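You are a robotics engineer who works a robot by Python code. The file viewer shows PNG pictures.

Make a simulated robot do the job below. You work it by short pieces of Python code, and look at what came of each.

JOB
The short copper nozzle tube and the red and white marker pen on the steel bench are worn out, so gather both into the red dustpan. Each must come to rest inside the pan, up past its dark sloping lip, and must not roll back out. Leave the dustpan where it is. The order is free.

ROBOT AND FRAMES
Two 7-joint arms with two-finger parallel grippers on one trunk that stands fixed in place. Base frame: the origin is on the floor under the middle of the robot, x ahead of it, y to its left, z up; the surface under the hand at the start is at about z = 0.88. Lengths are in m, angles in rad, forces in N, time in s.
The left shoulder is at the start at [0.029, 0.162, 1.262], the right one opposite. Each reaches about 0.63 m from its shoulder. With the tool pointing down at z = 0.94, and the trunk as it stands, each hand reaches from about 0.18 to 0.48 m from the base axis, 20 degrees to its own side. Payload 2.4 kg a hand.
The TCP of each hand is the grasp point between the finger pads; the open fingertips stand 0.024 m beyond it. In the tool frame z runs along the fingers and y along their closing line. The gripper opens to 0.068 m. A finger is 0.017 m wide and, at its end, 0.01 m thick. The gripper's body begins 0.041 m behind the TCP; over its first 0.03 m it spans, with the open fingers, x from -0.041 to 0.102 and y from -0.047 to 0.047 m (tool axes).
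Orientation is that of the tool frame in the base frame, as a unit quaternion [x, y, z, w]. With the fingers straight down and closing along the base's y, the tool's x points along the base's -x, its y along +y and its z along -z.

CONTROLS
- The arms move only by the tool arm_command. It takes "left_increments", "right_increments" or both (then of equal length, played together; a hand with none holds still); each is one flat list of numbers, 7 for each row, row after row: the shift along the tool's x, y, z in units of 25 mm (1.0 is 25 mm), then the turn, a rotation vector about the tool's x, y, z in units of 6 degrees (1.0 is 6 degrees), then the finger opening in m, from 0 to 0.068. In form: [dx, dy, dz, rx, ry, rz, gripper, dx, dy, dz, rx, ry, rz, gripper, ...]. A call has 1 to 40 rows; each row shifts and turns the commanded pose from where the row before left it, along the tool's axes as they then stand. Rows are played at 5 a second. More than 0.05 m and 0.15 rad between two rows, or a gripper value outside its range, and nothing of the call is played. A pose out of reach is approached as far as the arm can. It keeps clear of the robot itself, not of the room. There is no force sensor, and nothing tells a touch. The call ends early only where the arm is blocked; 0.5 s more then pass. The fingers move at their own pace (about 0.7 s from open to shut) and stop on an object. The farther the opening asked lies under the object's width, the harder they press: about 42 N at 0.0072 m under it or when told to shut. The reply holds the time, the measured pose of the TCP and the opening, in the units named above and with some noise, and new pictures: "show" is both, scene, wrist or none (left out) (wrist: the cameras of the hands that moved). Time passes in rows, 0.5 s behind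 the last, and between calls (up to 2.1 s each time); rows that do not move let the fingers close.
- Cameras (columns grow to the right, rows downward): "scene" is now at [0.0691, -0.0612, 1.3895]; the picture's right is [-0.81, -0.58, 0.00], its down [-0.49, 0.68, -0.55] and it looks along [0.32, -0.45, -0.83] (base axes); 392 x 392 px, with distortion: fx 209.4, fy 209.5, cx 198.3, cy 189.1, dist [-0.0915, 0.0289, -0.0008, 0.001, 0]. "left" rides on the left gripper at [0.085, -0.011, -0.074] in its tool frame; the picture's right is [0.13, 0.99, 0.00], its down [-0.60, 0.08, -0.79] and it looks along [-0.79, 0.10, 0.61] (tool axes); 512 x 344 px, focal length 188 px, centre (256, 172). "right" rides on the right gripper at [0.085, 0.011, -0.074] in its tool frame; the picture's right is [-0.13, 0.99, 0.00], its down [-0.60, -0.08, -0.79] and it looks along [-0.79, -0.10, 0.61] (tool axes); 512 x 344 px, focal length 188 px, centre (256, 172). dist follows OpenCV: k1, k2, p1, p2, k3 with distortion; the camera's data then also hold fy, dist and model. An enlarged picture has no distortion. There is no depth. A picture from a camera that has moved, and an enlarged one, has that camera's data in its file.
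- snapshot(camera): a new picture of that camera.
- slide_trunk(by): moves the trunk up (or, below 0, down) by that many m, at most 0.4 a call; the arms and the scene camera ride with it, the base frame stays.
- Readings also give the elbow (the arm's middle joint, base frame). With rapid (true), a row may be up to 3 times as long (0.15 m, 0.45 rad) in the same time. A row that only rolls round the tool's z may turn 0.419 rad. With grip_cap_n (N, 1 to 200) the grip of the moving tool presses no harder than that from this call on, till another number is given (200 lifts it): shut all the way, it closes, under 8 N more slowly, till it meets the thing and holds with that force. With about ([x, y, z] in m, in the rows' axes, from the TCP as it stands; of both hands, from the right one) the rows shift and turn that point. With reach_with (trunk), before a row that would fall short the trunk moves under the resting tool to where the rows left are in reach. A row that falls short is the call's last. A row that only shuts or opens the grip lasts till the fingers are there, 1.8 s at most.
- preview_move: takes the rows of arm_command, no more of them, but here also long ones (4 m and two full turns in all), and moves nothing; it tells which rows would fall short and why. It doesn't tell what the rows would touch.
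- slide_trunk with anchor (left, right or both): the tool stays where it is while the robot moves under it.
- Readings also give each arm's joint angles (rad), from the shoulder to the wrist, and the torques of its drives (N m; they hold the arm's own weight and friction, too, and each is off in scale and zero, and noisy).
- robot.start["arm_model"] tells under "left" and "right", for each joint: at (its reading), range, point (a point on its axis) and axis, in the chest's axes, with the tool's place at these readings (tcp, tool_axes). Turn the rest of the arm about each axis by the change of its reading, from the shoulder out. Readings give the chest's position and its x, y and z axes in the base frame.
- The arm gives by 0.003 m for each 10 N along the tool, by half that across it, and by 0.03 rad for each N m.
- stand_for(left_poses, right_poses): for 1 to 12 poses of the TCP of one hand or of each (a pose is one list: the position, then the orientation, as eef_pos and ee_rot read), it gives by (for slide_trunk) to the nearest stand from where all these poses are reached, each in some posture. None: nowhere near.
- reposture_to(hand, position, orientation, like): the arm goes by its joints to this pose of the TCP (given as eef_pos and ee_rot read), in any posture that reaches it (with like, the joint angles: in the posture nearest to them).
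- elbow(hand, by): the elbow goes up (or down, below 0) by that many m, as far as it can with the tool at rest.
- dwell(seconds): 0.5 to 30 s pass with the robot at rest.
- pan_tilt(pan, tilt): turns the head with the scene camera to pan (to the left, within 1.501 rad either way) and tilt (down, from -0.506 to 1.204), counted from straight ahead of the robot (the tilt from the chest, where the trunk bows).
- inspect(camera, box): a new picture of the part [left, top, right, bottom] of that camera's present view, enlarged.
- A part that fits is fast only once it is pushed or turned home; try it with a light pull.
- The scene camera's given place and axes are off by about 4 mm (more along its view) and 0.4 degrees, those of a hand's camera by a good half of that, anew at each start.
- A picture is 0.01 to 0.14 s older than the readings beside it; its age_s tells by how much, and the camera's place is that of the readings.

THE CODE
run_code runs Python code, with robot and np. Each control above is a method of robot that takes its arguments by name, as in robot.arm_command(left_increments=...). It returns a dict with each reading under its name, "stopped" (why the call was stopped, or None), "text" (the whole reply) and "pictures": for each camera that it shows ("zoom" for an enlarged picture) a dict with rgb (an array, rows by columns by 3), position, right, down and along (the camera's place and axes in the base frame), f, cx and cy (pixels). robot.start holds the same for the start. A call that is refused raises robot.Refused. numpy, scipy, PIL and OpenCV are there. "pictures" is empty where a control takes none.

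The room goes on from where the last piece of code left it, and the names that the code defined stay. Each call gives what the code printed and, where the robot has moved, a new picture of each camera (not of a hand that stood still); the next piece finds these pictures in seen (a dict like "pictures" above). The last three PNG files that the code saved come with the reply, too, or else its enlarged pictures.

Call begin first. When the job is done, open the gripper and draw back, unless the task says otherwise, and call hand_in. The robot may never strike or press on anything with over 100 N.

Request:
begin()

```text
The code runs in /workdir/runs/start0.
time: 0.0
left_eef_pos: [0.2765, -0.0242, 1.2167]
left_ee_rot: [0.0, 1.0, 0.001, -0.001]
left_width: 0.068
left_joint angles: [1.658, 0.162, -1.112, 1.796, 1.733, -2.011, 1.681]
left_joint torques: [7.21, 0.12, 3.65, -0.51, 0.01, 0.06, 0.0]
left_elbow: [0.267, 0.1794, 1.2848]
right_eef_pos: [0.245, -0.3374, 1.1522]
right_ee_rot: [0.0, 1.0, 0.0, -0.001]
right_width: 0.0681
right_joint angles: [0.37, 1.939, -0.33, 2.075, 1.887, -1.426, 0.36]
right_joint torques: [3.1, 5.73, 3.12, -0.71, 0.01, -0.03, 0.04]
right_elbow: [0.0282, -0.39, 1.3451]
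trunk travel left (down, up): [-0.475, 0.375]
chest position: [0.0137, -0.0026, 1.2612]
chest axes: [[0.9992, 0.0001, -0.0402], [0.0, 1.0, 0.0023], [0.0402, -0.0023, 0.9992]]
head pan, tilt: [-0.946, 0.981]
at 0 s; pictures: scene, right, left
```

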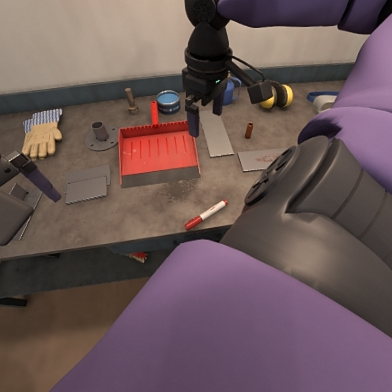

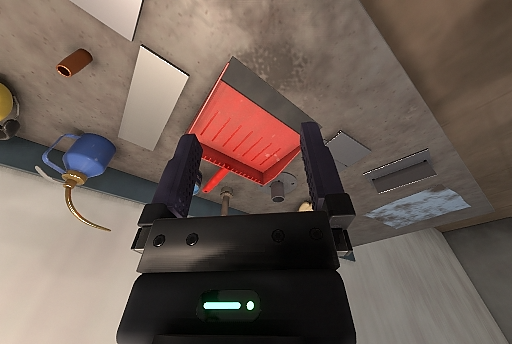

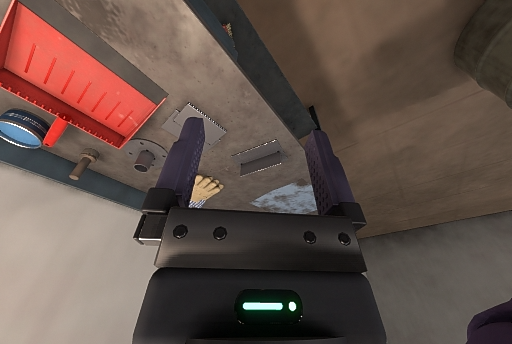

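```python
import json
s=robot.start
for k,v in s.items():
    if k not in('pictures','text'): print(k, v)
for c,p in s['pictures'].items():
    print(c,{k:v for k,v in p.items() if k!='rgb'})
r=robot.inspect(camera='scene',box=[100,80,280,260])
print(r['text'])
print({k:v for k,v in r['pictures']['zoom'].items() if k!='rgb'})
```

```text
stopped None
time 0.0
left_eef_pos [0.2765, -0.0242, 1.2167]
left_ee_rot [0.0, 1.0, 0.001, -0.001]
left_width 0.068
left_joint angles [1.658, 0.162, -1.112, 1.796, 1.733, -2.011, 1.681]
left_joint torques [7.21, 0.12, 3.65, -0.51, 0.01, 0.06, 0.0]
left_elbow [0.267, 0.1794, 1.2848]
right_eef_pos [0.245, -0.3374, 1.1522]
right_ee_rot [0.0, 1.0, 0.0, -0.001]
right_width 0.0681
right_joint angles [0.37, 1.939, -0.33, 2.075, 1.887, -1.426, 0.36]
right_joint torques [3.1, 5.73, 3.12, -0.71, 0.01, -0.03, 0.04]
right_elbow [0.0282, -0.39, 1.3451]
trunk travel left (down, up) [-0.475, 0.375]
chest position [0.0137, -0.0026, 1.2612]
chest axes [[0.9992, 0.0001, -0.0402], [0.0, 1.0, 0.0023], [0.0402, -0.0023, 0.9992]]
head pan, tilt [-0.946, 0.981]
arm_model {'left': {'at': [1.65806, 0.16301, -1.11265, 1.79612, 1.73329, -2.01097, 1.68093], 'range': [[-1.15192, 2.96706], [-0.40143, 2.56563], [-2.56563, 2.56563], [0.03491, 2.51327], [-2.86234, 2.86234], [-2.00713, 2.00713], [-3.00197, 3.00197]], 'point': [[0.0155, 0.104, 0.0], [0.0155, 0.1651, -0.0002], [0.086, 0.1767, 0.0062], [0.2533, 0.1808, 0.0331], [0.2707, 0.1163, 0.068], [0.2531, -0.0185, 0.1317], [0.2554, -0.0187, 0.0768]], 'axis': [[-0.0001, -1.0, 0.0023], [-0.0907, 0.0023, 0.9959], [-0.9827, -0.1623, -0.0892], [0.1528, -0.4385, -0.8857], [0.1175, 0.8979, -0.4243], [-0.993, 0.1097, -0.0429], [-0.0428, 0.0032, 0.9991]], 'slides': [False, False, False, False, False, False, False], 'tcp': [0.2602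, -0.019, -0.0341], 'tool_axes': [[-0.9991, -0.0002, -0.0428], [-0.0001, 1.0, -0.0032], [0.0428, -0.0032, -0.9991]]}, 'right': {'at': [0.37018, 1.93924, -0.33004, 2.07502, 1.88705, -1.42611, 0.35971], 'range': [[-1.15192, 2.96706], [-0.40143, 2.56563], [-2.56563, 2.56563], [0.03491, 2.51327], [-2.86234, 2.86234], [-2.00713, 2.00713], [-3.00197, 3.00197]], 'point': [[0.0155, -0.0982, 0.0004], [0.0155, -0.1594, 0.0006], [0.006, -0.2263, 0.0248], [0.01, -0.3854, 0.083], [0.0853, -0.3837, 0.084], [0.2251, -0.3314, 0.068], [0.2274, -0.3316, 0.013]], 'axis': [[-0.0001, -1.0, 0.0023], [-0.9309, -0.0007, -0.3652], [-0.1316, -0.9321, 0.3374], [-0.0206, 0.3429, 0.9391], [0.9313, 0.3482, -0.1067], [0.352, -0.9358, 0.0182], [0.0418, -0.0037, -0.9991]], 'slides': [False, False, False, False, False, False, False], 'tcp': [0.2321, -0.332, -0.0979], 'tool_axes': [[-0.9991, -0.0005, -0.0418], [-0.0003, 1.0, -0.0037], [0.0418, -0.0037, -0.9991]]}}
scene {'position': array([ 0.0691, -0.0612,  1.3895]), 'right': array([-0.8114, -0.5845,  0.0016]), 'down': array([-0.4874,  0.6751, -0.5538]), 'along': array([ 0.3226, -0.4501, -0.8327]), 'f': 209.4, 'cx': 198.3, 'cy': 189.1, 'fy': 209.5, 'dist': array([-0.0915,  0.0289, -0.0008,  0.001 ,  0.    ]), 'model': 'radial', 'age_s': 0.022}
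right {'position': array([ 0.1608, -0.3257,  1.2273]), 'right': array([ 1.283e-01,  9.918e-01, -3.000e-04]), 'down': array([ 0.6057, -0.0781,  0.7918]), 'along': array([ 0.7853, -0.1017, -0.6107]), 'f': 187.9, 'cx': 256.0, 'cy': 172.0, 'age_s': 0.042}
left {'position': array([ 0.1923, -0.0359,  1.2913]), 'right': array([-0.1296,  0.9916,  0.0016]), 'down': array([0.6044, 0.0778, 0.7928]), 'along': array([ 0.786 ,  0.1036, -0.6094]), 'f': 187.9, 'cx': 256.0, 'cy': 172.0, 'age_s': 0.051}
2.10 times; it has an f, cx and cy of its own
{'position': array([ 0.0691, -0.0612,  1.3895]), 'right': array([-0.8114, -0.5845,  0.0016]), 'down': array([-0.4874,  0.6751, -0.5538]), 'along': array([ 0.3226, -0.4501, -0.8327]), 'f': 438.8, 'cx': 214.9, 'cy': 238.2, 'age_s': 0.022}
at 0 s; pictures: 002_zoom.png
```

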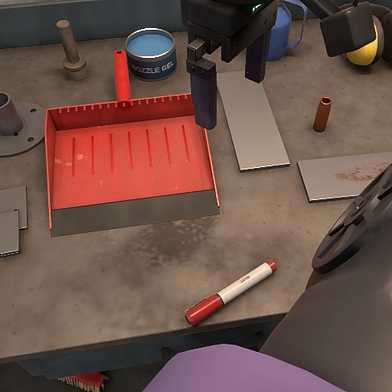

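```python
import numpy as np, cv2
from PIL import Image, ImageDraw
from scipy.spatial.transform import Rotation as Rot
np.set_printoptions(precision=4,suppress=True)
def ray(p,u,v):
    if 'dist' in p and p['dist'] is not None:
        K=np.array([[p['f'],0,p['cx']],[0,p.get('fy',p['f']),p['cy']],[0,0,1]])
        x,y=cv2.undistortPoints(np.array([[[u,v]]],float),K,np.array(p['dist'],float))[0,0]
    else:
        x=(u-p['cx'])/p['f'];y=(v-p['cy'])/p['f']
    d=x*np.array(p['right'])+y*np.array(p['down'])+np.array(p['along'])
    return np.array(p['position']),d/np.linalg.norm(d)
def onz(p,u,v,z):
    o,d=ray(p,u,v);return o+d*(z-o[2])/d[2]
def proj(p,X):
    d=np.array(X)-p['position'];x=d@p['right']/(d@p['along']);y=d@p['down']/(d@p['along'])
    if 'dist' in p and p['dist'] is not None:
        k1,k2,p1,p2,k3=p['dist'];r2=x*x+y*y;c=1+k1*r2+k2*r2*r2+k3*r2**3
        x,y=x*c+2*p1*x*y+p2*(r2+2*x*x),y*c+p1*(r2+2*y*y)+2*p2*x*y
    return np.array([p['cx']+p['f']*x,p['cy']+p.get('fy',p['f'])*y])
def tri(*obs):
    A=np.zeros((3,3));b=np.zeros(3);R=[]
    for p,u,v in obs:
        o,d=ray(p,u,v);M=np.eye(3)-np.outer(d,d);A+=M;b+=M@o;R.append((o,M))
    X=np.linalg.solve(A,b)
    return X,[float(np.linalg.norm(M@(X-o))) for o,M in R]
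def save(p,name,s=2):
    im=Image.fromarray(np.asarray(p['rgb']).astype(np.uint8))
    im=im.resize((im.width*s,im.height*s),Image.LANCZOS);im.save(name)
def zoom(cam,box,name=None,s=2):
    p=robot.inspect(camera=cam,box=box)['pictures']['zoom']
    if name: save(p,name,s)
    return p
zs=zoom('scene',[100,80,280,260],'a.png')
zr=zoom('right',[30,0,350,215],'b.png')
zl=zoom('left',[0,0,256,200],'c.png')
for p in (zs,zr,zl): print(p['rgb'].shape,p['f'],p['cx'],p['cy'])
```

```text
(392, 392, 3) 438.8 214.9 238.2
(344, 512, 3) 300.7 361.6 275.2
(344, 512, 3) 323.3 440.3 295.8
at 0 s; pictures: a.png, b.png, c.png
```

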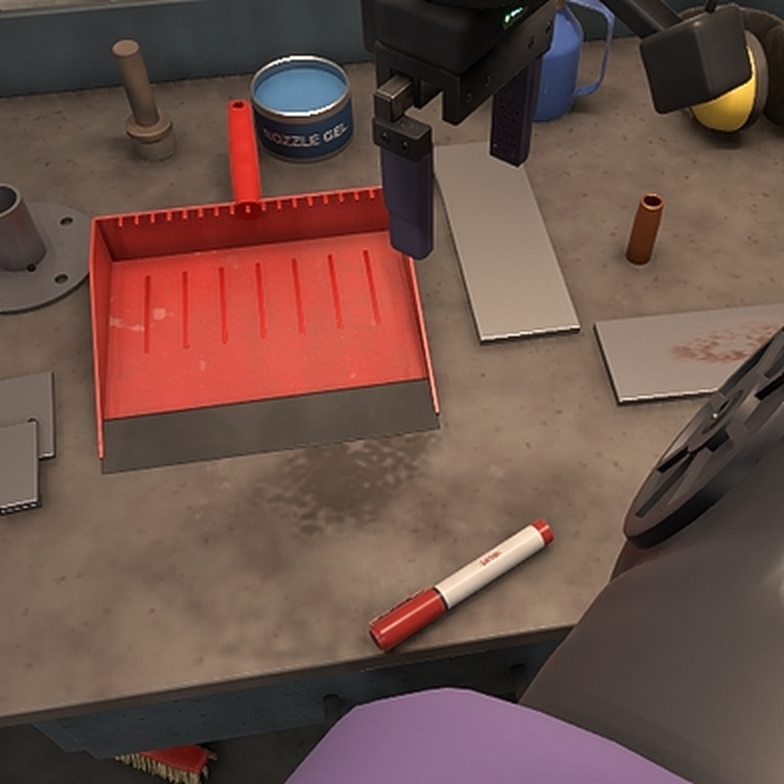

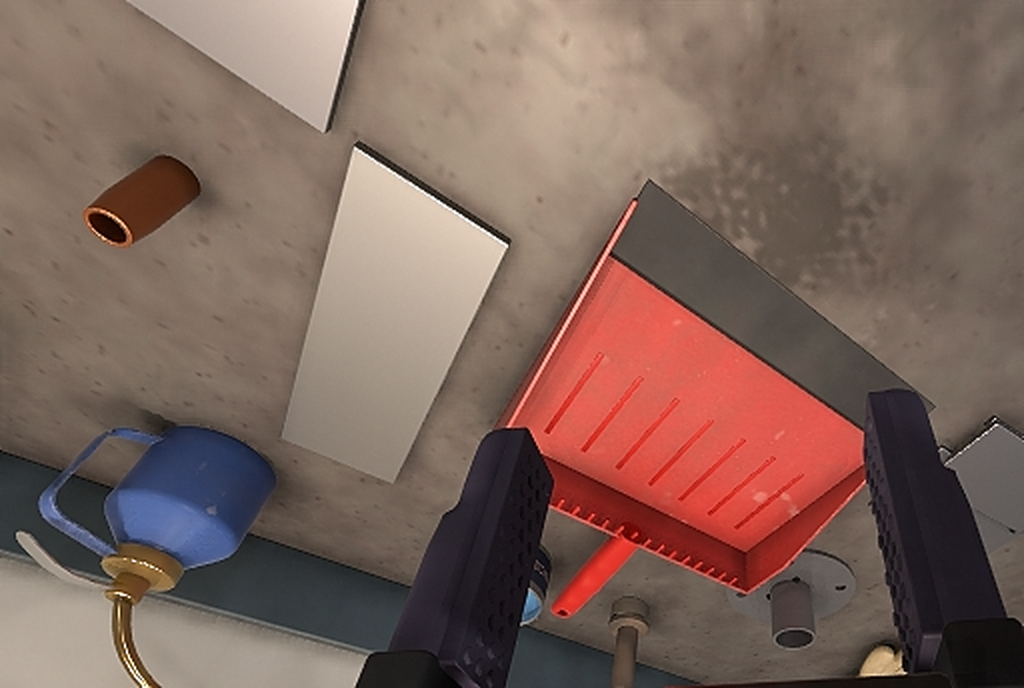

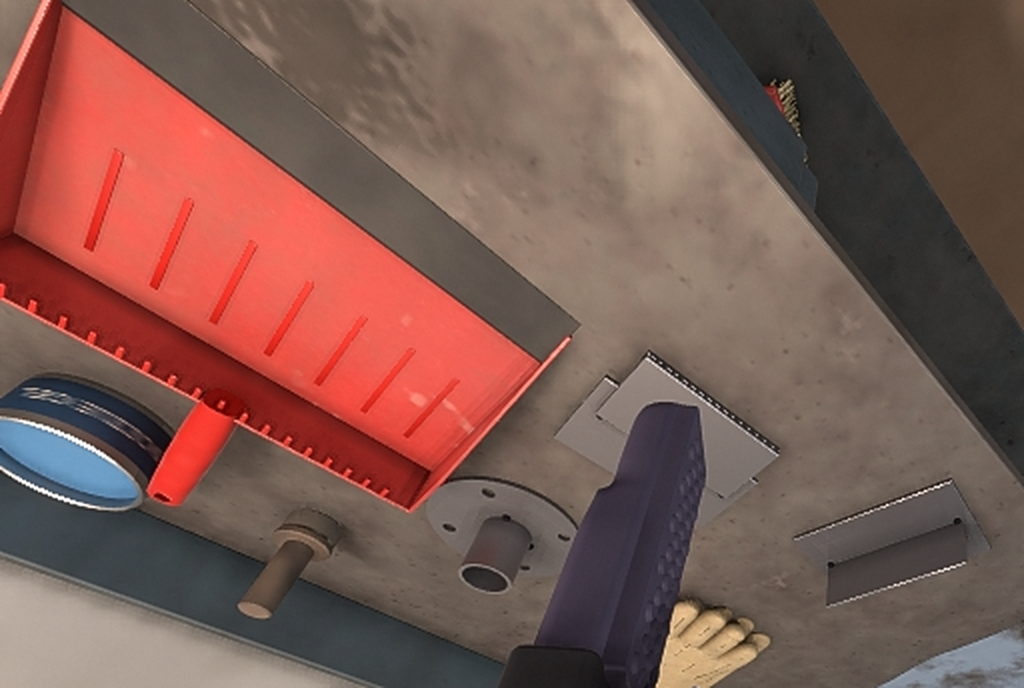

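```python
def T(*obs): 
    X,e=tri(*[(p,(u+.5)/2-.5,(v+.5)/2-.5) for p,u,v in obs]); return X,np.round(e,4)
def Z(p,u,v,z): return onz(p,(u+.5)/2-.5,(v+.5)/2-.5,z)
print('lip R corner',T((zs,439,428),(zr,650,180)))
print('lip L corner',T((zs,103,473),(zr,934,407),(zl,579,325)))
print('lip top L',T((zs,106,420),(zl,541,362)))
print('lip top R',T((zs,426,378),(zr,612,255),(zl,62,4)))
print('back top L',T((zs,92,218),(zr,748,594),(zl,411,511)))
print('back bot L',T((zs,109,262),(zr,746,552),(zl,430,472)))
print('tube top',T((zs,652,201),(zr,108,226)))
print('tube bot',T((zs,639,256),(zr,176,178)))
print('plate corner',T((zs,580,329),(zr,357,145)))
print('plate corner',T((zs,481,342),(zr,510,242)))
print('plate2 corner',T((zs,595,323),(zr,326,131)))
print('handle end',T((zs,238,104),(zr,562,612),(zl,163,496)))
print('marker',Z(zs,378,637,0.889),Z(zs,547,529,0.889))
print('edge',Z(zs,0,718,0.88),Z(zs,570,626,0.88))
```

```text
lip R corner (array([ 0.2915, -0.3832,  0.8664]), array([0.0006, 0.0006]))
lip L corner (array([ 0.4593, -0.2091,  0.8747]), array([0.0023, 0.0028, 0.0019]))
lip top L (array([ 0.4776, -0.2348,  0.8922]), array([0.0005, 0.0005]))
lip top R (array([ 0.3178, -0.4083,  0.8844]), array([0.0039, 0.0026, 0.0035]))
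back top L (array([ 0.6124, -0.3603,  0.9235]), array([0.0037, 0.0037, 0.0028]))
back bot L (array([ 0.6099, -0.3606,  0.8792]), array([0.0054, 0.0027, 0.0036]))
tube top (array([ 0.2615, -0.6464,  0.9157]), array([0.0032, 0.0032]))
tube bot (array([ 0.2619, -0.6484,  0.8545]), array([0.0023, 0.0023]))
plate corner (array([ 0.2564, -0.5318,  0.8657]), array([0.0015, 0.0015]))
plate corner (array([ 0.314 , -0.4729,  0.8657]), array([0.0008, 0.0008]))
plate2 corner (array([ 0.248 , -0.5411,  0.8698]), array([0.002, 0.002]))
handle end (array([ 0.6078, -0.5306,  0.9336]), array([0.0046, 0.0029, 0.003 ]))
marker [ 0.2203 -0.2178  0.889 ] [ 0.1765 -0.3433  0.889 ]
edge [ 0.3723 -0.0498  0.88  ] [ 0.1299 -0.2968  0.88  ]
at 0 s; pictures: none, as the robot has not moved
```

```python
last=dict(robot.start)
def cur(h='right'):
    return np.array(last[h+'_eef_pos']),Rot.from_quat(last[h+'_ee_rot'])
def ori(yaw,tilt=0,flip=False):
    # yaw: heading (deg) the fingers lean to; tilt from vertical; camera on the near side unless flip
    R=Rot.from_euler('z',yaw,degrees=True)*Rot.from_euler('y',-tilt,degrees=True)*Rot.from_quat([0,1,0,0])
    if flip: R=R*Rot.from_euler('z',180,degrees=True)
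    return R
def rows_to(p0,R0,p1,R1,g,step=0.02,astep=0.1,n=None):
    p1=np.array(p1,float)
    rv=(R0.inv()*R1).as_rotvec()
    if n is None: n=int(max(1,np.ceil(np.linalg.norm(p1-p0)/step),np.ceil(np.linalg.norm(rv)/astep)))
    rows=[];R=R0
    for i in range(n):
        d=R.inv().apply((p1-p0)/n)
        rows.append(list(d/0.025)+list(np.degrees(rv/n)/6)+[g])
        R=R*Rot.from_rotvec(rv/n)
    return rows
def flat(rows): return [float(x) for r in rows for x in r]
def upd(r):
    global last
    for k,v in r.items():
        if k not in('pictures',): last[k]=v
    return r
def status(h='right'):
    p,R=cur(h)
    print('t',last['time'],'stopped',last.get('stopped'),'pos',p,'z',R.apply([0,0,1]),'x',R.apply([1,0,0]),'w',last[h+'_width'])
    print('  q',last[h+'_joint angles'],'tau',last[h+'_joint torques'],'elbow',last[h+'_elbow'],'chest',last['chest position'])
def plan(wps,g,h='right',step=0.02,astep=0.1):
    p,R=cur(h);rows=[]
    for P,Q in wps:
        if Q is None: Q=R
        rows+=rows_to(p,R,P,Q,g,step,astep);p,R=np.array(P,float),Q
    return rows
def go(wps,g,h='right',step=0.02,astep=0.1,show='none',**kw):
    rows=plan(wps,g,h,step,astep)
    for i in range(0,len(rows),40):
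        r=upd(robot.arm_command(**{h+'_increments':flat(rows[i:i+40])},show=show,**kw))
        if r['stopped']: print(r['text']);break
    status(h);return r
def prev(wps,g=0.068,h='right'):
    rows=plan(wps,g,h,0.04,0.14)
    r=robot.preview_move(**{h+'_increments':flat(rows[:40])});print(len(rows),r['text']);return r
def pose(p,R): return [float(x) for x in list(p)+list(R.as_quat())]
print(ori(-45,20).apply([0,0,1]),ori(-45,20).apply([1,0,0]))
for name,p,R in [('marker',[0.198,-0.28,0.895],ori(-109)),('marker t15',[0.198,-0.28,0.895],ori(-109,15)),
  ('pan0',[0.46,-0.38,0.91],ori(-45)),('pan15',[0.46,-0.38,0.91],ori(-45,15)),('pan30f',[0.46,-0.38,0.91],ori(-45,30,True)),
  ('tube0',[0.25,-0.63,0.92],ori(-65,0)),('tube20',[0.25,-0.63,0.92],ori(-65,20)),('tube45f',[0.25,-0.63,0.92],ori(-65,45,True))]:
    r=robot.stand_for(right_poses=[pose(p,R)]);print(name,r['text'])
```

```text
[ 0.2418 -0.2418 -0.9397] [-0.6645  0.6645 -0.342 ]
marker by: 0.0
marker t15 by: 0.0
pan0 by: None
pan15 by: -0.2
pan30f by: -0.3
tube0 by: None
tube20 by: None
tube45f by: -0.2
at 0 s; pictures: scene
```

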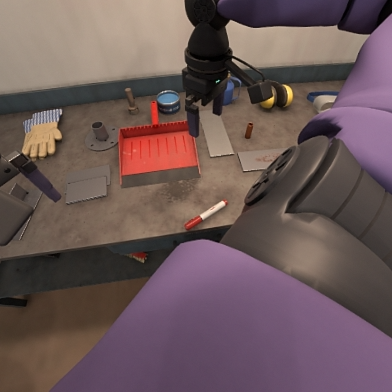

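```python
r=prev([([0.24,-0.33,1.10],ori(-45)),([0.21,-0.29,1.04],ori(-109,10))])
for t in (0,10,15,20,25):
  for d in (0,0.02,0.04):
    p=np.array([0.46,-0.38,0.905])-d*np.array([.71,-.70,0])
    print(t,d,robot.stand_for(right_poses=[pose(p,ori(-45,t))])['text'].split('\n')[0],end=' | ')
  print()
```

```text
15 every row is in reach
0 0 by: None | 0 0.02 by: None | 0 0.04 by: -0.2 | 
10 0 by: -0.2 | 10 0.02 by: -0.2 | 10 0.04 by: -0.2 | 
15 0 by: -0.2 | 15 0.02 by: -0.2 | 15 0.04 by: -0.2 | 
20 0 by: -0.2 | 20 0.02 by: -0.2 | 20 0.04 by: -0.2 | 
25 0 by: -0.3 | 25 0.02 by: -0.3 | 25 0.04 by: -0.2 |
at 0 s; pictures: scene
```

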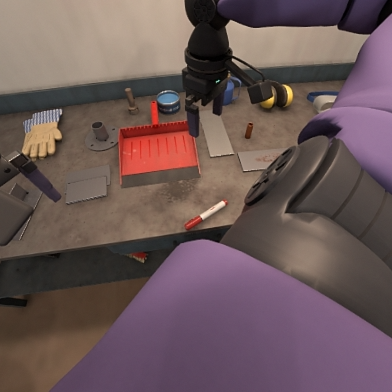

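```python
V={}
r=go([([0.28,-0.35,1.08],ori(-45))],0.068,show='both')
V['r1']=r['pictures']['right'];save(V['r1'],'a.png')
r=go([([0.21,-0.29,1.04],ori(-109,10))],0.068,show='both')
V['r2']=r['pictures']['right'];save(V['r2'],'b.png')
```

```text
t 2.9 stopped None pos [ 0.2799 -0.3488  1.0807] z [-0.0003  0.0045 -1.    ] x [-0.7081  0.7061  0.0034] w 0.0681
  q [-0.168, 1.768, 0.002, 1.922, 1.684, -1.307, 1.14] tau [3.8, 6.32, 3.56, -0.38, 0.06, 0.01, 0.01] elbow [0.066, -0.3981, 1.3006] chest [0.0139, -0.0026, 1.2612]
t 6.2 stopped None pos [ 0.2084 -0.2902  1.0413] z [-0.0581 -0.1659 -0.9844] x [ 0.3238  0.9297 -0.1758] w 0.0681
  q [-0.157, 1.754, -0.171, 2.403, 1.346, -1.356, 2.791] tau [2.94, 4.76, 2.76, 0.29, -0.01, -0.16, -0.01] elbow [0.0595, -0.3975, 1.292] chest [0.0128, -0.0024, 1.2591]
at 6 s; pictures: scene, right, a.png, b.png
```

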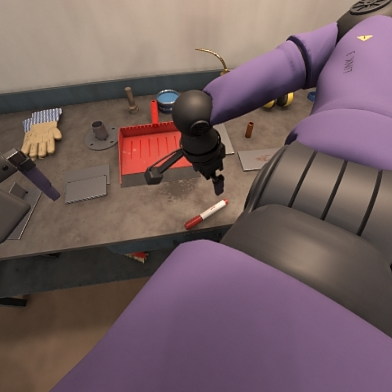

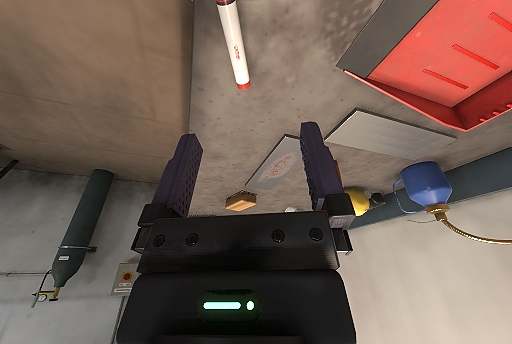

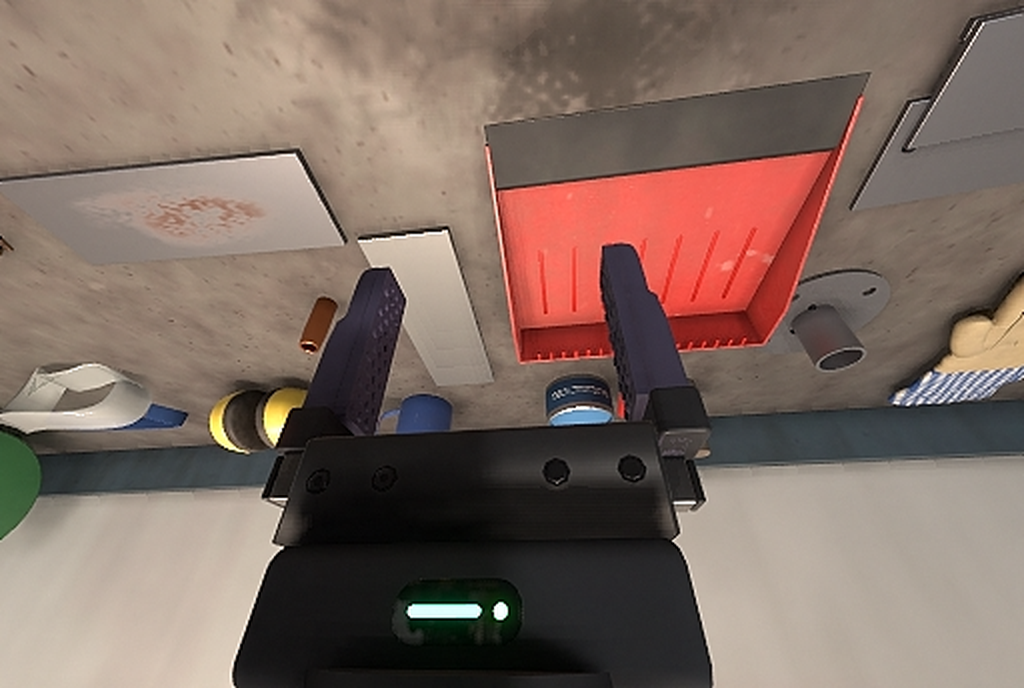

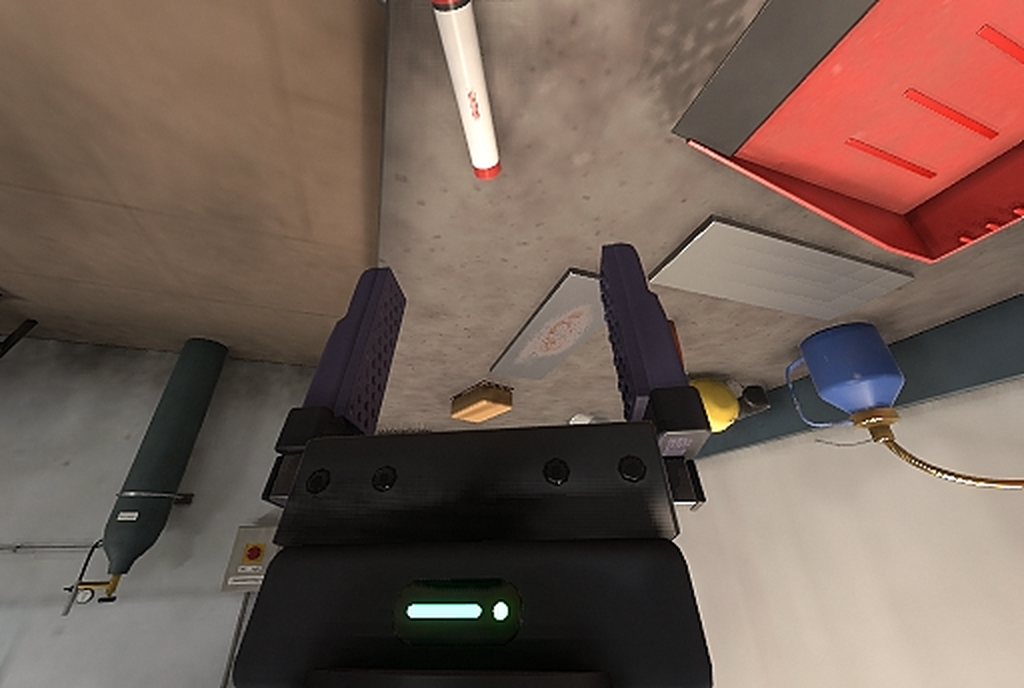

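```python
r1,r2=V['r1'],V['r2']
print('lip R corner',T((zr,650,180),(r1,485,126),(r2,672,131)))
print('lip L corner',T((zr,934,407),(r1,870,73),(zl,579,325)))
print('lip top L',T((r1,833,149),(zl,541,362)))
print('lip top R',T((zr,612,255),(r1,497,190),(r2,733,156)))
print('back top L',T((r1,767,344),(zr,748,594),(zl,411,511)))
print('back bot L',T((r1,746,311),(zr,746,552),(zl,430,472)))
print('back top R',T((r1,520,363),(r2,930,262)))
print('back bot R',T((r1,521,329),(r2,904,214)))
print('rib1 front',T((r1,541,251),(r2,847,141),(zr,601,354)))
print('rib1 back',T((r1,545,313),(r2,935,176),(zr,547,432)))
print('rib2 front',T((r1,574,247),(r2,906,92),(zr,641,377)))
print('rib2 back',T((r1,575,311),(r2,997,136),(zr,584,450)))
print('tube top',T((r1,309,347),(zr,108,226)),T((r1,309,347),(zr,108,226),(zs,652,201)))
print('tube bot',T((r1,326,305),(zr,176,178)))
print('plate corner',T((r1,358,239),(zr,355,148),(r2,650,282)))
print('plate corner',T((r1,449,231),(zr,508,245),(r2,714,220)))
print('plate2 corner',T((r1,343,246),(zr,326,131)))
print('marker end',T((zs,547,529),(r2,488,174)), Z(r2,488,174,0.88),Z(r2,450,4,0.88))
print('marker mid',T((zs,440,599),(r2,452,6)))
```

```text
lip R corner (array([ 0.2816, -0.3806,  0.88  ]), array([0.0041, 0.0019, 0.0038]))
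lip L corner (array([ 0.4582, -0.2101,  0.8761]), array([0.0026, 0.0012, 0.0014]))
lip top L (array([ 0.4889, -0.2426,  0.8781]), array([0.0006, 0.0006]))
lip top R (array([ 0.3131, -0.4094,  0.8884]), array([0.0043, 0.0023, 0.0034]))
back top L (array([ 0.6108, -0.362 ,  0.9254]), array([0.0009, 0.0024, 0.0029]))
back bot L (array([ 0.6074, -0.3634,  0.8814]), array([0.0016, 0.0018, 0.0015]))
back top R (array([ 0.4359, -0.5415,  0.9228]), array([0.0007, 0.0007]))
back bot R (array([ 0.4375, -0.5395,  0.8762]), array([0.0001, 0.0001]))
rib1 front (array([ 0.3795, -0.4362,  0.8823]), array([0.0014, 0.0031, 0.0032]))
rib1 back (array([ 0.4384, -0.4951,  0.8835]), array([0.0029, 0.0013, 0.0031]))
rib2 front (array([ 0.4011, -0.415 ,  0.8816]), array([0.0021, 0.0023, 0.0031]))
rib2 back (array([ 0.4607, -0.4737,  0.8832]), array([0.0019, 0.0011, 0.0022]))
tube top (array([ 0.2476, -0.6154,  0.9458]), array([0.0019, 0.0019])) (array([ 0.2474, -0.6052,  0.9518]), array([0.0021, 0.0041, 0.0043]))
tube bot (array([ 0.2472, -0.6123,  0.8953]), array([0.0021, 0.0021]))
plate corner (array([ 0.2453, -0.5175,  0.8907]), array([0.0018, 0.0043, 0.0027]))
plate corner (array([ 0.3019, -0.4653,  0.8868]), array([0.001 , 0.0035, 0.0034]))
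plate2 corner (array([ 0.2363, -0.5189,  0.9059]), array([0.0013, 0.0013]))
marker end (array([ 0.1734, -0.3352,  0.904 ]), array([0.0003, 0.0003])) [ 0.1638 -0.3519  0.88  ] [ 0.1934 -0.2652  0.88  ]
marker mid (array([ 0.2004, -0.2574,  0.9029]), array([0.0021, 0.0021]))
at 6 s; pictures: none, as the robot has not moved
```

```python
P={}
P['r1']=(np.array([0.2799,-0.3488,1.0807]),None)
def shot(name,h='right'):
    r=upd(robot.dwell(seconds=0.5))
    r=robot.snapshot(camera=h);V[name]=r['pictures'][h];P[name]=cur(h);return V[name]
shot('r2')
for name,p,R in [('r3',[0.205,-0.265,0.98],ori(-109,10)),('r4',[0.25,-0.27,0.99],ori(-80,0)),('r5',[0.24,-0.27,1.0],ori(-45,-10)),('r6',[0.27,-0.33,0.98],ori(-45,5))]:
    go([(p,R)],0.068);shot(name)
im=np.vstack([np.hstack([V['r3']['rgb'],V['r4']['rgb']]),np.hstack([V['r5']['rgb'],V['r6']['rgb']])])
Image.fromarray(im).save('a.png')
```

```text
t 7.9 stopped None pos [ 0.2052 -0.2649  0.9784] z [-0.0585 -0.1686 -0.9839] x [ 0.3237  0.9292 -0.1785] w 0.0681
  q [-0.045, 1.197, -0.354, 2.334, 0.929, -1.696, 2.728] tau [3.4, 4.15, 2.21, 2.04, -0.11, -0.18, 0.06] elbow [0.0442, -0.3817, 1.1665] chest [0.0135, -0.0017, 1.2632]
t 9.9 stopped None pos [ 0.2505 -0.2718  0.99  ] z [ 0.0023  0.0059 -1.    ] x [-0.1788  0.9839  0.0054] w 0.0681
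  q [0.072, 1.243, -0.326, 2.157, 1.14, -1.517, 2.046] tau [3.39, 5.27, 3.1, 1.53, 0.07, 0.05, 0.03] elbow [0.055, -0.3845, 1.1822] chest [0.0139, -0.0019, 1.2632]
t 12.1 stopped None pos [ 0.2414 -0.2714  0.9998] z [-0.122   0.1219 -0.985 ] x [-0.6953  0.6977  0.1724] w 0.0681
  q [0.12, 1.293, -0.344, 2.084, 1.37, -1.525, 1.363] tau [4.21, 5.07, 2.98, 1.26, 0.09, -0.12, 0.07] elbow [0.0563, -0.3897, 1.1906] chest [0.0138, -0.0019, 1.2632]
t 13.8 stopped None pos [ 0.2693 -0.3294  0.979 ] z [ 0.0548 -0.066  -0.9963] x [-0.7039  0.7052 -0.0854] w 0.0681
  q [0.054, 1.342, -0.353, 1.974, 1.133, -1.344, 1.288] tau [3.73, 6.09, 3.17, 1.33, -0.11, -0.09, 0.05] elbow [0.0546, -0.3933, 1.2014] chest [0.0135, -0.0029, 1.2643]
at 14 s; pictures: scene, right, a.png
```

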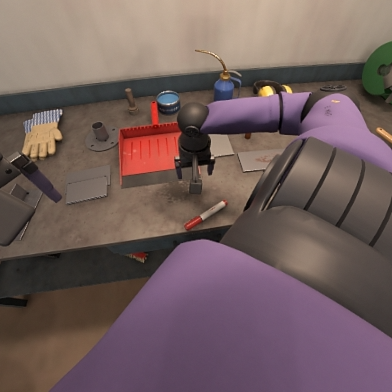

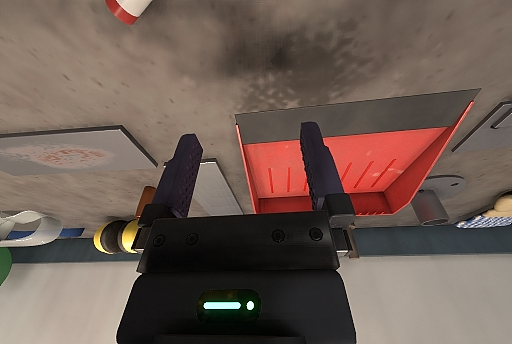

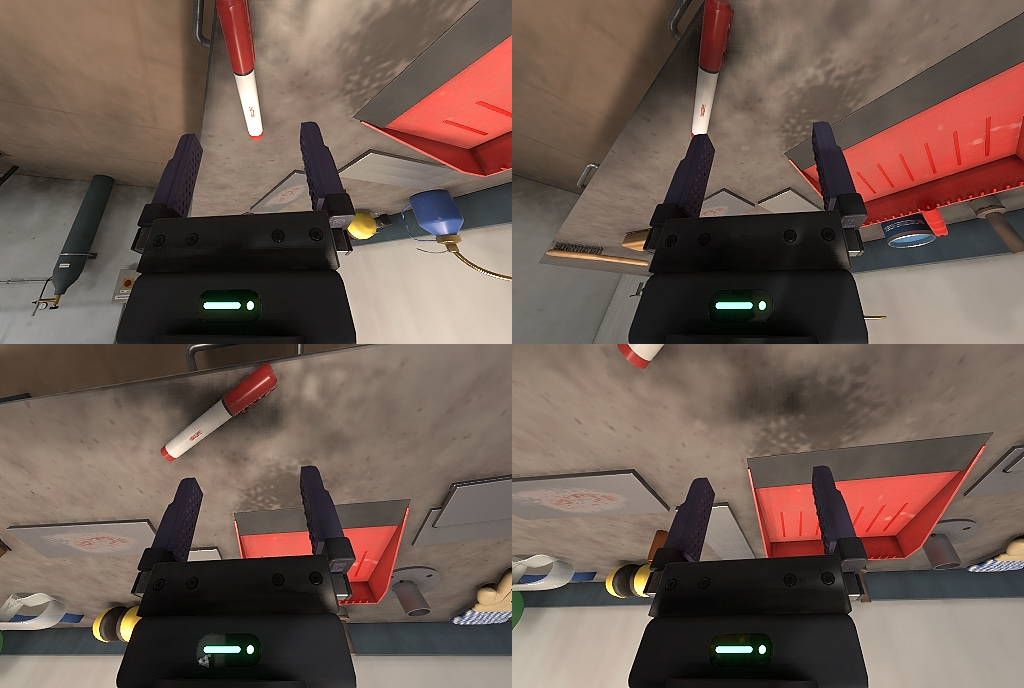

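```python
V['r0']=robot.start['pictures']['right']
def corr(p,c):
    M=np.array([p['right'],p['down'],p['along']]).T
    U,_,Vt=np.linalg.svd(M);M=U@Vt
    q=dict(p);q['position']=np.array(p['position'])+M@c[3:6]
    M2=M@Rot.from_rotvec(c[:3]).as_matrix()
    q['right'],q['down'],q['along']=M2.T
    return q
X0,X1,Y0,Y1,RES=0.05,0.60,-0.70,-0.10,0.0007
gx,gy=np.meshgrid(np.arange(X0,X1,RES),np.arange(Y0,Y1,RES))
grip=np.ones((344,512),np.uint8)
cv2.fillPoly(grip,[np.array([[178,128],[208,128],[208,150],[195,210],[300,205],[295,116],[325,116],[360,195],[365,344],[110,344],[128,230]])],0)
def ortho(p,z):
    D=np.stack([gx,gy,np.full_like(gx,z)],-1)-p['position']
    w=D@p['along'];u=(p['cx']+p['f']*(D@p['right'])/w).astype(np.float32);v=(p['cy']+p['f']*(D@p['down'])/w).astype(np.float32)
    im=cv2.remap(np.asarray(p['rgb']),u,v,cv2.INTER_CUBIC)
    m=cv2.remap(grip,u,v,cv2.INTER_NEAREST)*(w>0.02)
    return im,m.astype(np.uint8)
names=['r0','r1','r2','r3','r4','r5','r6']
O={n:ortho(V[n],0.88) for n in names}
im=np.vstack([np.hstack([O[n][0]*O[n][1][...,None] for n in ('r0','r1','r2')]),np.hstack([O[n][0]*O[n][1][...,None] for n in ('r3','r5','r6')])])
Image.fromarray(im).resize((im.shape[1]*2//3,im.shape[0]*2//3)).save('a.png')
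```

```text
at 14 s; pictures: a.png
```

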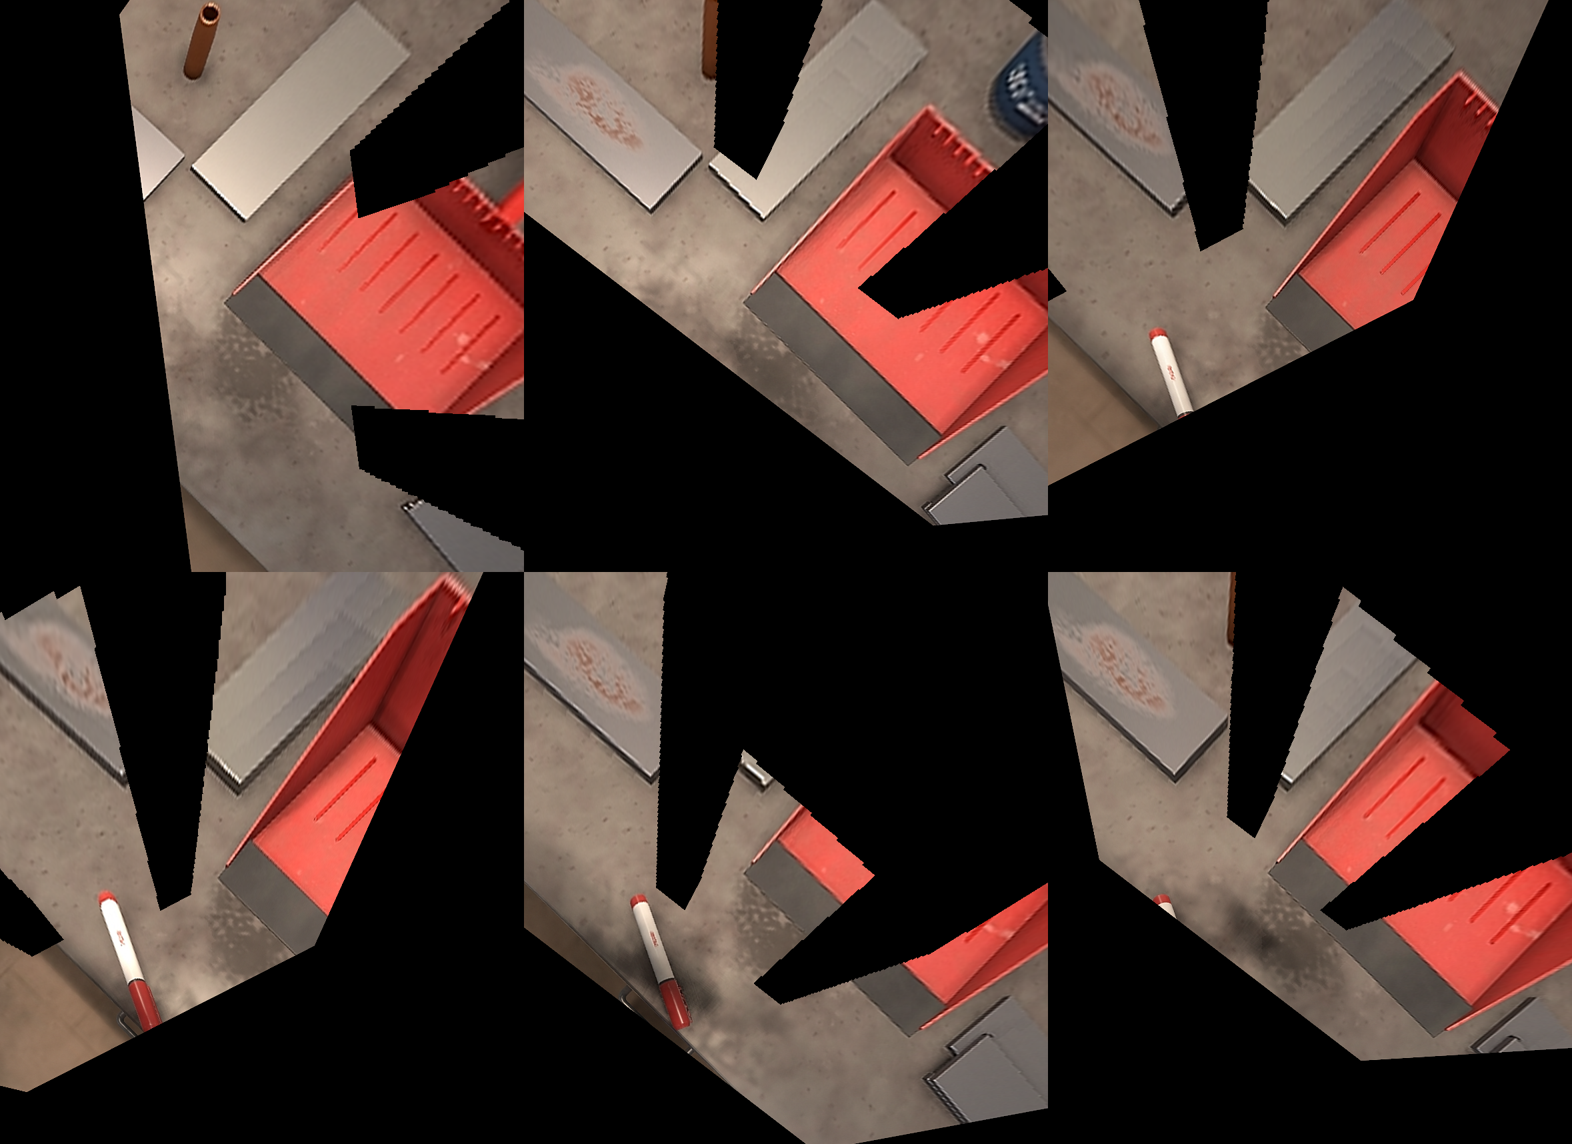

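```python
from scipy.optimize import least_squares
import itertools
def hp(im):
    g=cv2.cvtColor(im,cv2.COLOR_RGB2GRAY).astype(np.float32)
    return cv2.GaussianBlur(g,(0,0),1.2)-cv2.GaussianBlur(g,(0,0),6)
# bench-only area in the ortho map
ex=np.array([0.707,-0.707]);ey=np.array([0.707,0.707])
dep=gx*ex[0]+gy*ex[1];lat=gx*ey[0]+gy*ey[1]
bench=(dep>0.33)&((dep<0.455)|((lat<-0.085)&(dep<0.49)))
mk=np.zeros(gx.shape,np.uint8)
cv2.line(mk,(int((0.16-X0)/RES),int((-0.36-Y0)/RES)),(int((0.222-X0)/RES),int((-0.21-Y0)/RES)),1,50)
bench&=(mk==0)
H={n:hp(O[n][0]) for n in names}
M=[];W=18;S=16
for a,b in itertools.combinations(names,2):
    ok=cv2.erode((O[a][1]*O[b][1]*bench).astype(np.uint8),np.ones((2*W+1,2*W+1),np.uint8))
    for i in range(W+S,gx.shape[0]-W-S,14):
        for j in range(W+S,gx.shape[1]-W-S,14):
            if not ok[i,j]: continue
            t=H[a][i-W:i+W+1,j-W:j+W+1];s_=H[b][i-W-S:i+W+S+1,j-W-S:j+W+S+1]
            c=cv2.matchTemplate(s_,t,cv2.TM_CCOEFF_NORMED);_,mx,_,(u,v)=cv2.minMaxLoc(c)
            if mx<0.72 or min(u,v)==0 or max(u,v)==2*S: continue
            du=(c[v,u-1]-c[v,u+1])/(2*(c[v,u-1]-2*mx+c[v,u+1]));dv=(c[v-1,u]-c[v+1,u])/(2*(c[v-1,u]-2*mx+c[v+1,u]))
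            A=np.array([gx[i,j],gy[i,j],0.88]);B=A+np.array([u+du-S,v+dv-S,0])*RES
            M.append((a,b,proj(V[a],A),proj(V[b],B)))
from collections import Counter
print(len(M),Counter((m[0],m[1]) for m in M))
def onzv(p,uv,z):
    d=np.outer((uv[:,0]-p['cx'])/p['f'],p['right'])+np.outer((uv[:,1]-p['cy'])/p['f'],p['down'])+p['along']
    return p['position']+d*((z-p['position'][2])/d[:,2])[:,None]
G={}
for a,b,x,y in M: G.setdefault((a,b),[]).append(np.r_[x,y])
G={k:np.array(v) for k,v in G.items()}
def res(x):
    C={n:corr(V[n],x[:6]+x[7+6*i:13+6*i]) for i,n in enumerate(names)}
    out=[((onzv(C[a],g[:,:2],x[6])-onzv(C[b],g[:,2:],x[6]))[:,:2]/0.0007).ravel() for (a,b),g in G.items()]
    pr=np.r_[x[:3]/0.004,x[3:6]/0.0025,(x[7:].reshape(-1,6)/np.array([.002]*3+[.0005]*3)).ravel()]
    return np.r_[np.concatenate(out),pr]
x0=np.zeros(7+6*len(names));x0[6]=0.88
sol=least_squares(res,x0,loss='soft_l1',x_scale=0.001)
print(sol.x[:7],np.median(abs(res(x0))),np.median(abs(sol.fun)))
print(sol.x[7:].reshape(-1,6))
print('sd',np.sqrt(np.diag(np.linalg.inv(sol.jac.T@sol.jac)))[:7])
```

```text
1874 Counter({('r0', 'r5'): 190, ('r3', 'r5'): 185, ('r2', 'r5'): 182, ('r2', 'r6'): 171, ('r2', 'r3'): 161, ('r5', 'r6'): 125, ('r3', 'r6'): 111, ('r4', 'r6'): 103, ('r0', 'r4'): 77, ('r1', 'r2'): 76, ('r1', 'r6'): 76, ('r2', 'r4'): 74, ('r1', 'r5'): 72, ('r4', 'r5'): 60, ('r0', 'r6'): 51, ('r3', 'r4'): 49, ('r0', 'r3'): 37, ('r1', 'r3'): 22, ('r0', 'r2'): 19, ('r0', 'r1'): 18, ('r1', 'r4'): 15})
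[ 0.0005 -0.0003 -0.0005  0.0539  0.1139  0.0004  1.1472] 3.7774397922005605 0.028191441025821842
[[ 0.0001 -0.0001  0.0003  0.0196 -0.0907  0.1152]
 [ 0.0001  0.0008  0.0001  0.0014 -0.0928  0.0051]
 [ 0.0003  0.0002  0.0001  0.0001 -0.0412  0.0003]
 [ 0.0002 -0.0001 -0.0002  0.0157  0.0175 -0.0066]
 [-0.0002 -0.0001 -0.0002 -0.0204  0.0054 -0.0052]
 [-0.      0.0005 -0.0005 -0.0183  0.0001  0.0003]
 [-0.0003 -0.0013  0.0003 -0.0025  0.0047 -0.0253]]
sd [0.0032 0.0035 0.0034 0.0028 0.005  0.0025 0.0056]
at 14 s; pictures: none, as the robot has not moved
```

```python
def projv(p,X):
    D=X-p['position'];w=D@p['along'];return np.c_[p['cx']+p['f']*(D@p['right'])/w,p['cy']+p['f']*(D@p['down'])/w]
def res(x,raw=False):
    C={n:corr(V[n],x[:6]+x[7+6*i:13+6*i]) for i,n in enumerate(names)}
    out=[]
    for (a,b),g in G.items():
        X=(onzv(C[a],g[:,:2],x[6])+onzv(C[b],g[:,2:],x[6]))/2
        out+=[(projv(C[a],X)-g[:,:2]).ravel(),(projv(C[b],X)-g[:,2:]).ravel()]
    e=np.concatenate(out)
    if raw: return e
    e=e/0.4;e=e/(1+e*e)**0.25
    pr=np.r_[x[:3]/0.004,x[3:6]/0.0025,(x[7:].reshape(-1,6)/np.array([.002]*3+[.0005]*3)).ravel()]
    return np.r_[e*0.4,pr]
sol=least_squares(res,x0,x_scale=0.001)
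print(sol.x[:7],np.median(abs(res(x0,True))),np.median(abs(res(sol.x,True))))
print(sol.x[7:].reshape(-1,6))
print('sd',np.sqrt(np.diag(np.linalg.inv(sol.jac.T@sol.jac)))[:7])
```

```text
[ 0.0003 -0.0036 -0.0018  0.0068 -0.0005 -0.001   0.8828] 0.8726161629842437 0.05492485797240931
[[-0.0006 -0.0019  0.     -0.0003  0.0001  0.    ]
 [-0.0003  0.0012 -0.0008  0.0002  0.0001 -0.0002]
 [-0.0002  0.001  -0.0001 -0.      0.     -0.0001]
 [ 0.0001  0.0006 -0.0007  0.0002  0.      0.0007]
 [-0.0005 -0.0009 -0.0006 -0.0002  0.0001 -0.0005]
 [ 0.0001  0.0003  0.0002  0.0001  0.0001  0.0004]
 [ 0.0015 -0.0012  0.0016  0.0003 -0.0004 -0.0004]]
sd [0.0016 0.0028 0.0024 0.0006 0.0016 0.0011 0.0021]
at 14 s; pictures: none, as the robot has not moved
```

```python
CX=sol.x[:6].copy();ZT=sol.x[6]
C={n:corr(V[n],sol.x[:6]+sol.x[7+6*i:13+6*i]) for i,n in enumerate(names)}
p,R=P['r6']
im=Image.fromarray(V['r6']['rgb']).resize((512*4,344*4),Image.LANCZOS);d=ImageDraw.Draw(im)
for cam,col in((V['r6'],'yellow'),(corr(V['r6'],CX),'lime')):
    for sy in(-1,1):
        for x in(-0.0085,0.0085):
            for y in (0.034,0.044):
                u,v=(proj(cam,p+R.apply([x,sy*y,0.024]))+0.5)*4
                d.ellipse([u-2,v-2,u+2,v+2],fill=col)
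im.crop((600,400,1500,900)).save('a.png')
O={n:ortho(C[n],ZT+0.009) for n in names}
def cropo(im,x0,x1,y0,y1): return im[int((y0-Y0)/RES):int((y1-Y0)/RES),int((x0-X0)/RES):int((x1-X0)/RES)]
im=np.hstack([cropo(O[n][0],0.13,0.27,-0.37,-0.19) for n in('r2','r3','r4','r5')])
Image.fromarray(im).resize((im.shape[1]*2,im.shape[0]*2),Image.LANCZOS).save('b.png');print(im.shape)
```

```text
(257, 800, 3)
at 14 s; pictures: a.png, b.png
```

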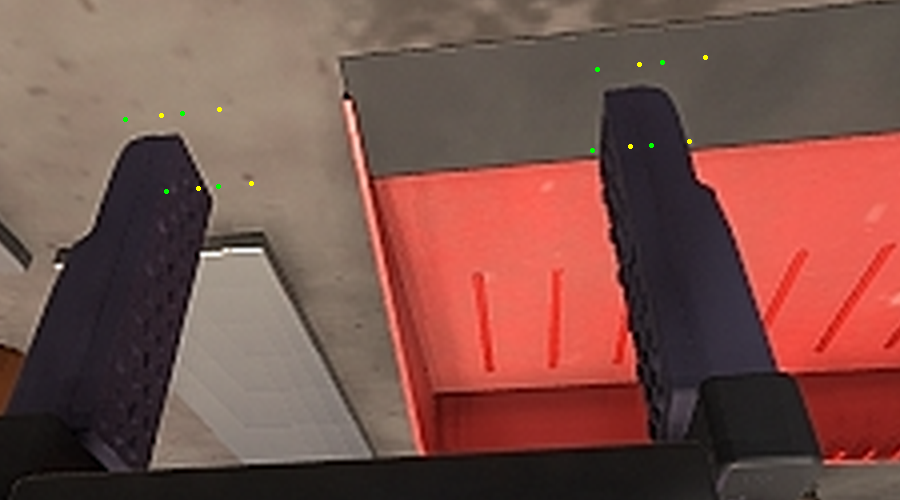

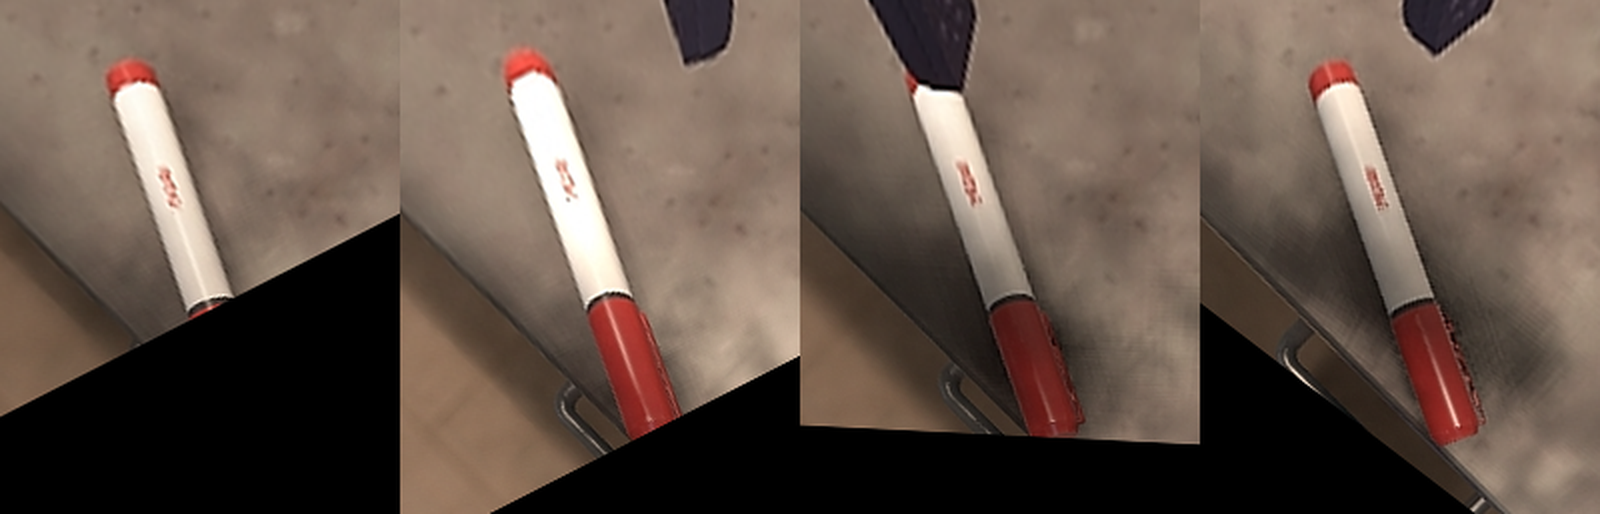

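```python
zrc=corr(zr,sol.x[:6]+sol.x[7:13]);r1,r2=C['r1'],C['r2']
print('lip R corner',T((zrc,650,180),(r1,485,126),(r2,672,131)))
print('lip L corner',T((zrc,934,407),(r1,870,73)),Z(r1,870,73,ZT))
print('lip top R',T((zrc,612,255),(r1,497,190),(r2,733,156)))
print('back top L',T((r1,767,344),(zrc,748,594)))
print('back bot L',T((r1,746,311),(zrc,746,552)))
print('back top R',T((r1,520,363),(r2,930,262)))
print('back bot R',T((r1,521,329),(r2,904,214)))
print('rib1 front',T((r1,541,251),(r2,847,141),(zrc,601,354)))
print('rib1 back',T((r1,545,313),(r2,935,176),(zrc,547,432)))
print('rib2 front',T((r1,574,247),(r2,906,92),(zrc,641,377)))
print('rib2 back',T((r1,575,311),(r2,997,136),(zrc,584,450)))
print('tube top',T((r1,309,347),(zrc,108,226)))
print('tube bot',T((r1,326,305),(zrc,176,178)),Z(zrc,176,178,ZT))
print('plate corner',T((r1,358,239),(zrc,355,148),(r2,650,282)))
print('plate corner',T((r1,449,231),(zrc,508,245),(r2,714,220)))
z1=zoom('right',[225,70,495,250],'a.png')
z2=zoom('scene',[205,90,295,180],'b.png')
```

```text
lip R corner (array([ 0.284 , -0.3761,  0.8839]), array([0.0002, 0.0003, 0.0002]))
lip L corner (array([ 0.462 , -0.2056,  0.8747]), array([0.0004, 0.0004])) [ 0.4549 -0.2076  0.8828]
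lip top R (array([ 0.3151, -0.4045,  0.8921]), array([0.0007, 0.0007, 0.0005]))
back top L (array([ 0.6191, -0.3591,  0.9228]), array([0., 0.]))
back bot L (array([ 0.6024, -0.3586,  0.8872]), array([0., 0.]))
back top R (array([ 0.4346, -0.5304,  0.9289]), array([0.0009, 0.0009]))
back bot R (array([ 0.4355, -0.5276,  0.8845]), array([0.0001, 0.0001]))
rib1 front (array([ 0.3803, -0.4308,  0.8864]), array([0.0008, 0.0009, 0.0001]))
rib1 back (array([ 0.4392, -0.49  ,  0.8864]), array([0.0011, 0.0007, 0.0005]))
rib2 front (array([ 0.4008, -0.4094,  0.8869]), array([0.0004, 0.0003, 0.0003]))
rib2 back (array([ 0.4603, -0.4681,  0.887 ]), array([0.0002, 0.0003, 0.0002]))
tube top (array([ 0.2509, -0.6214,  0.9386]), array([0., 0.]))
tube bot (array([ 0.2505, -0.6185,  0.8862]), array([0.0002, 0.0002])) [ 0.2516 -0.6217  0.8828]
plate corner (array([ 0.2485, -0.5149,  0.8906]), array([0.0014, 0.0008, 0.0007]))
plate corner (array([ 0.3046, -0.461 ,  0.8887]), array([0.0007, 0.0002, 0.0005]))
at 14 s; pictures: a.png, b.png
```

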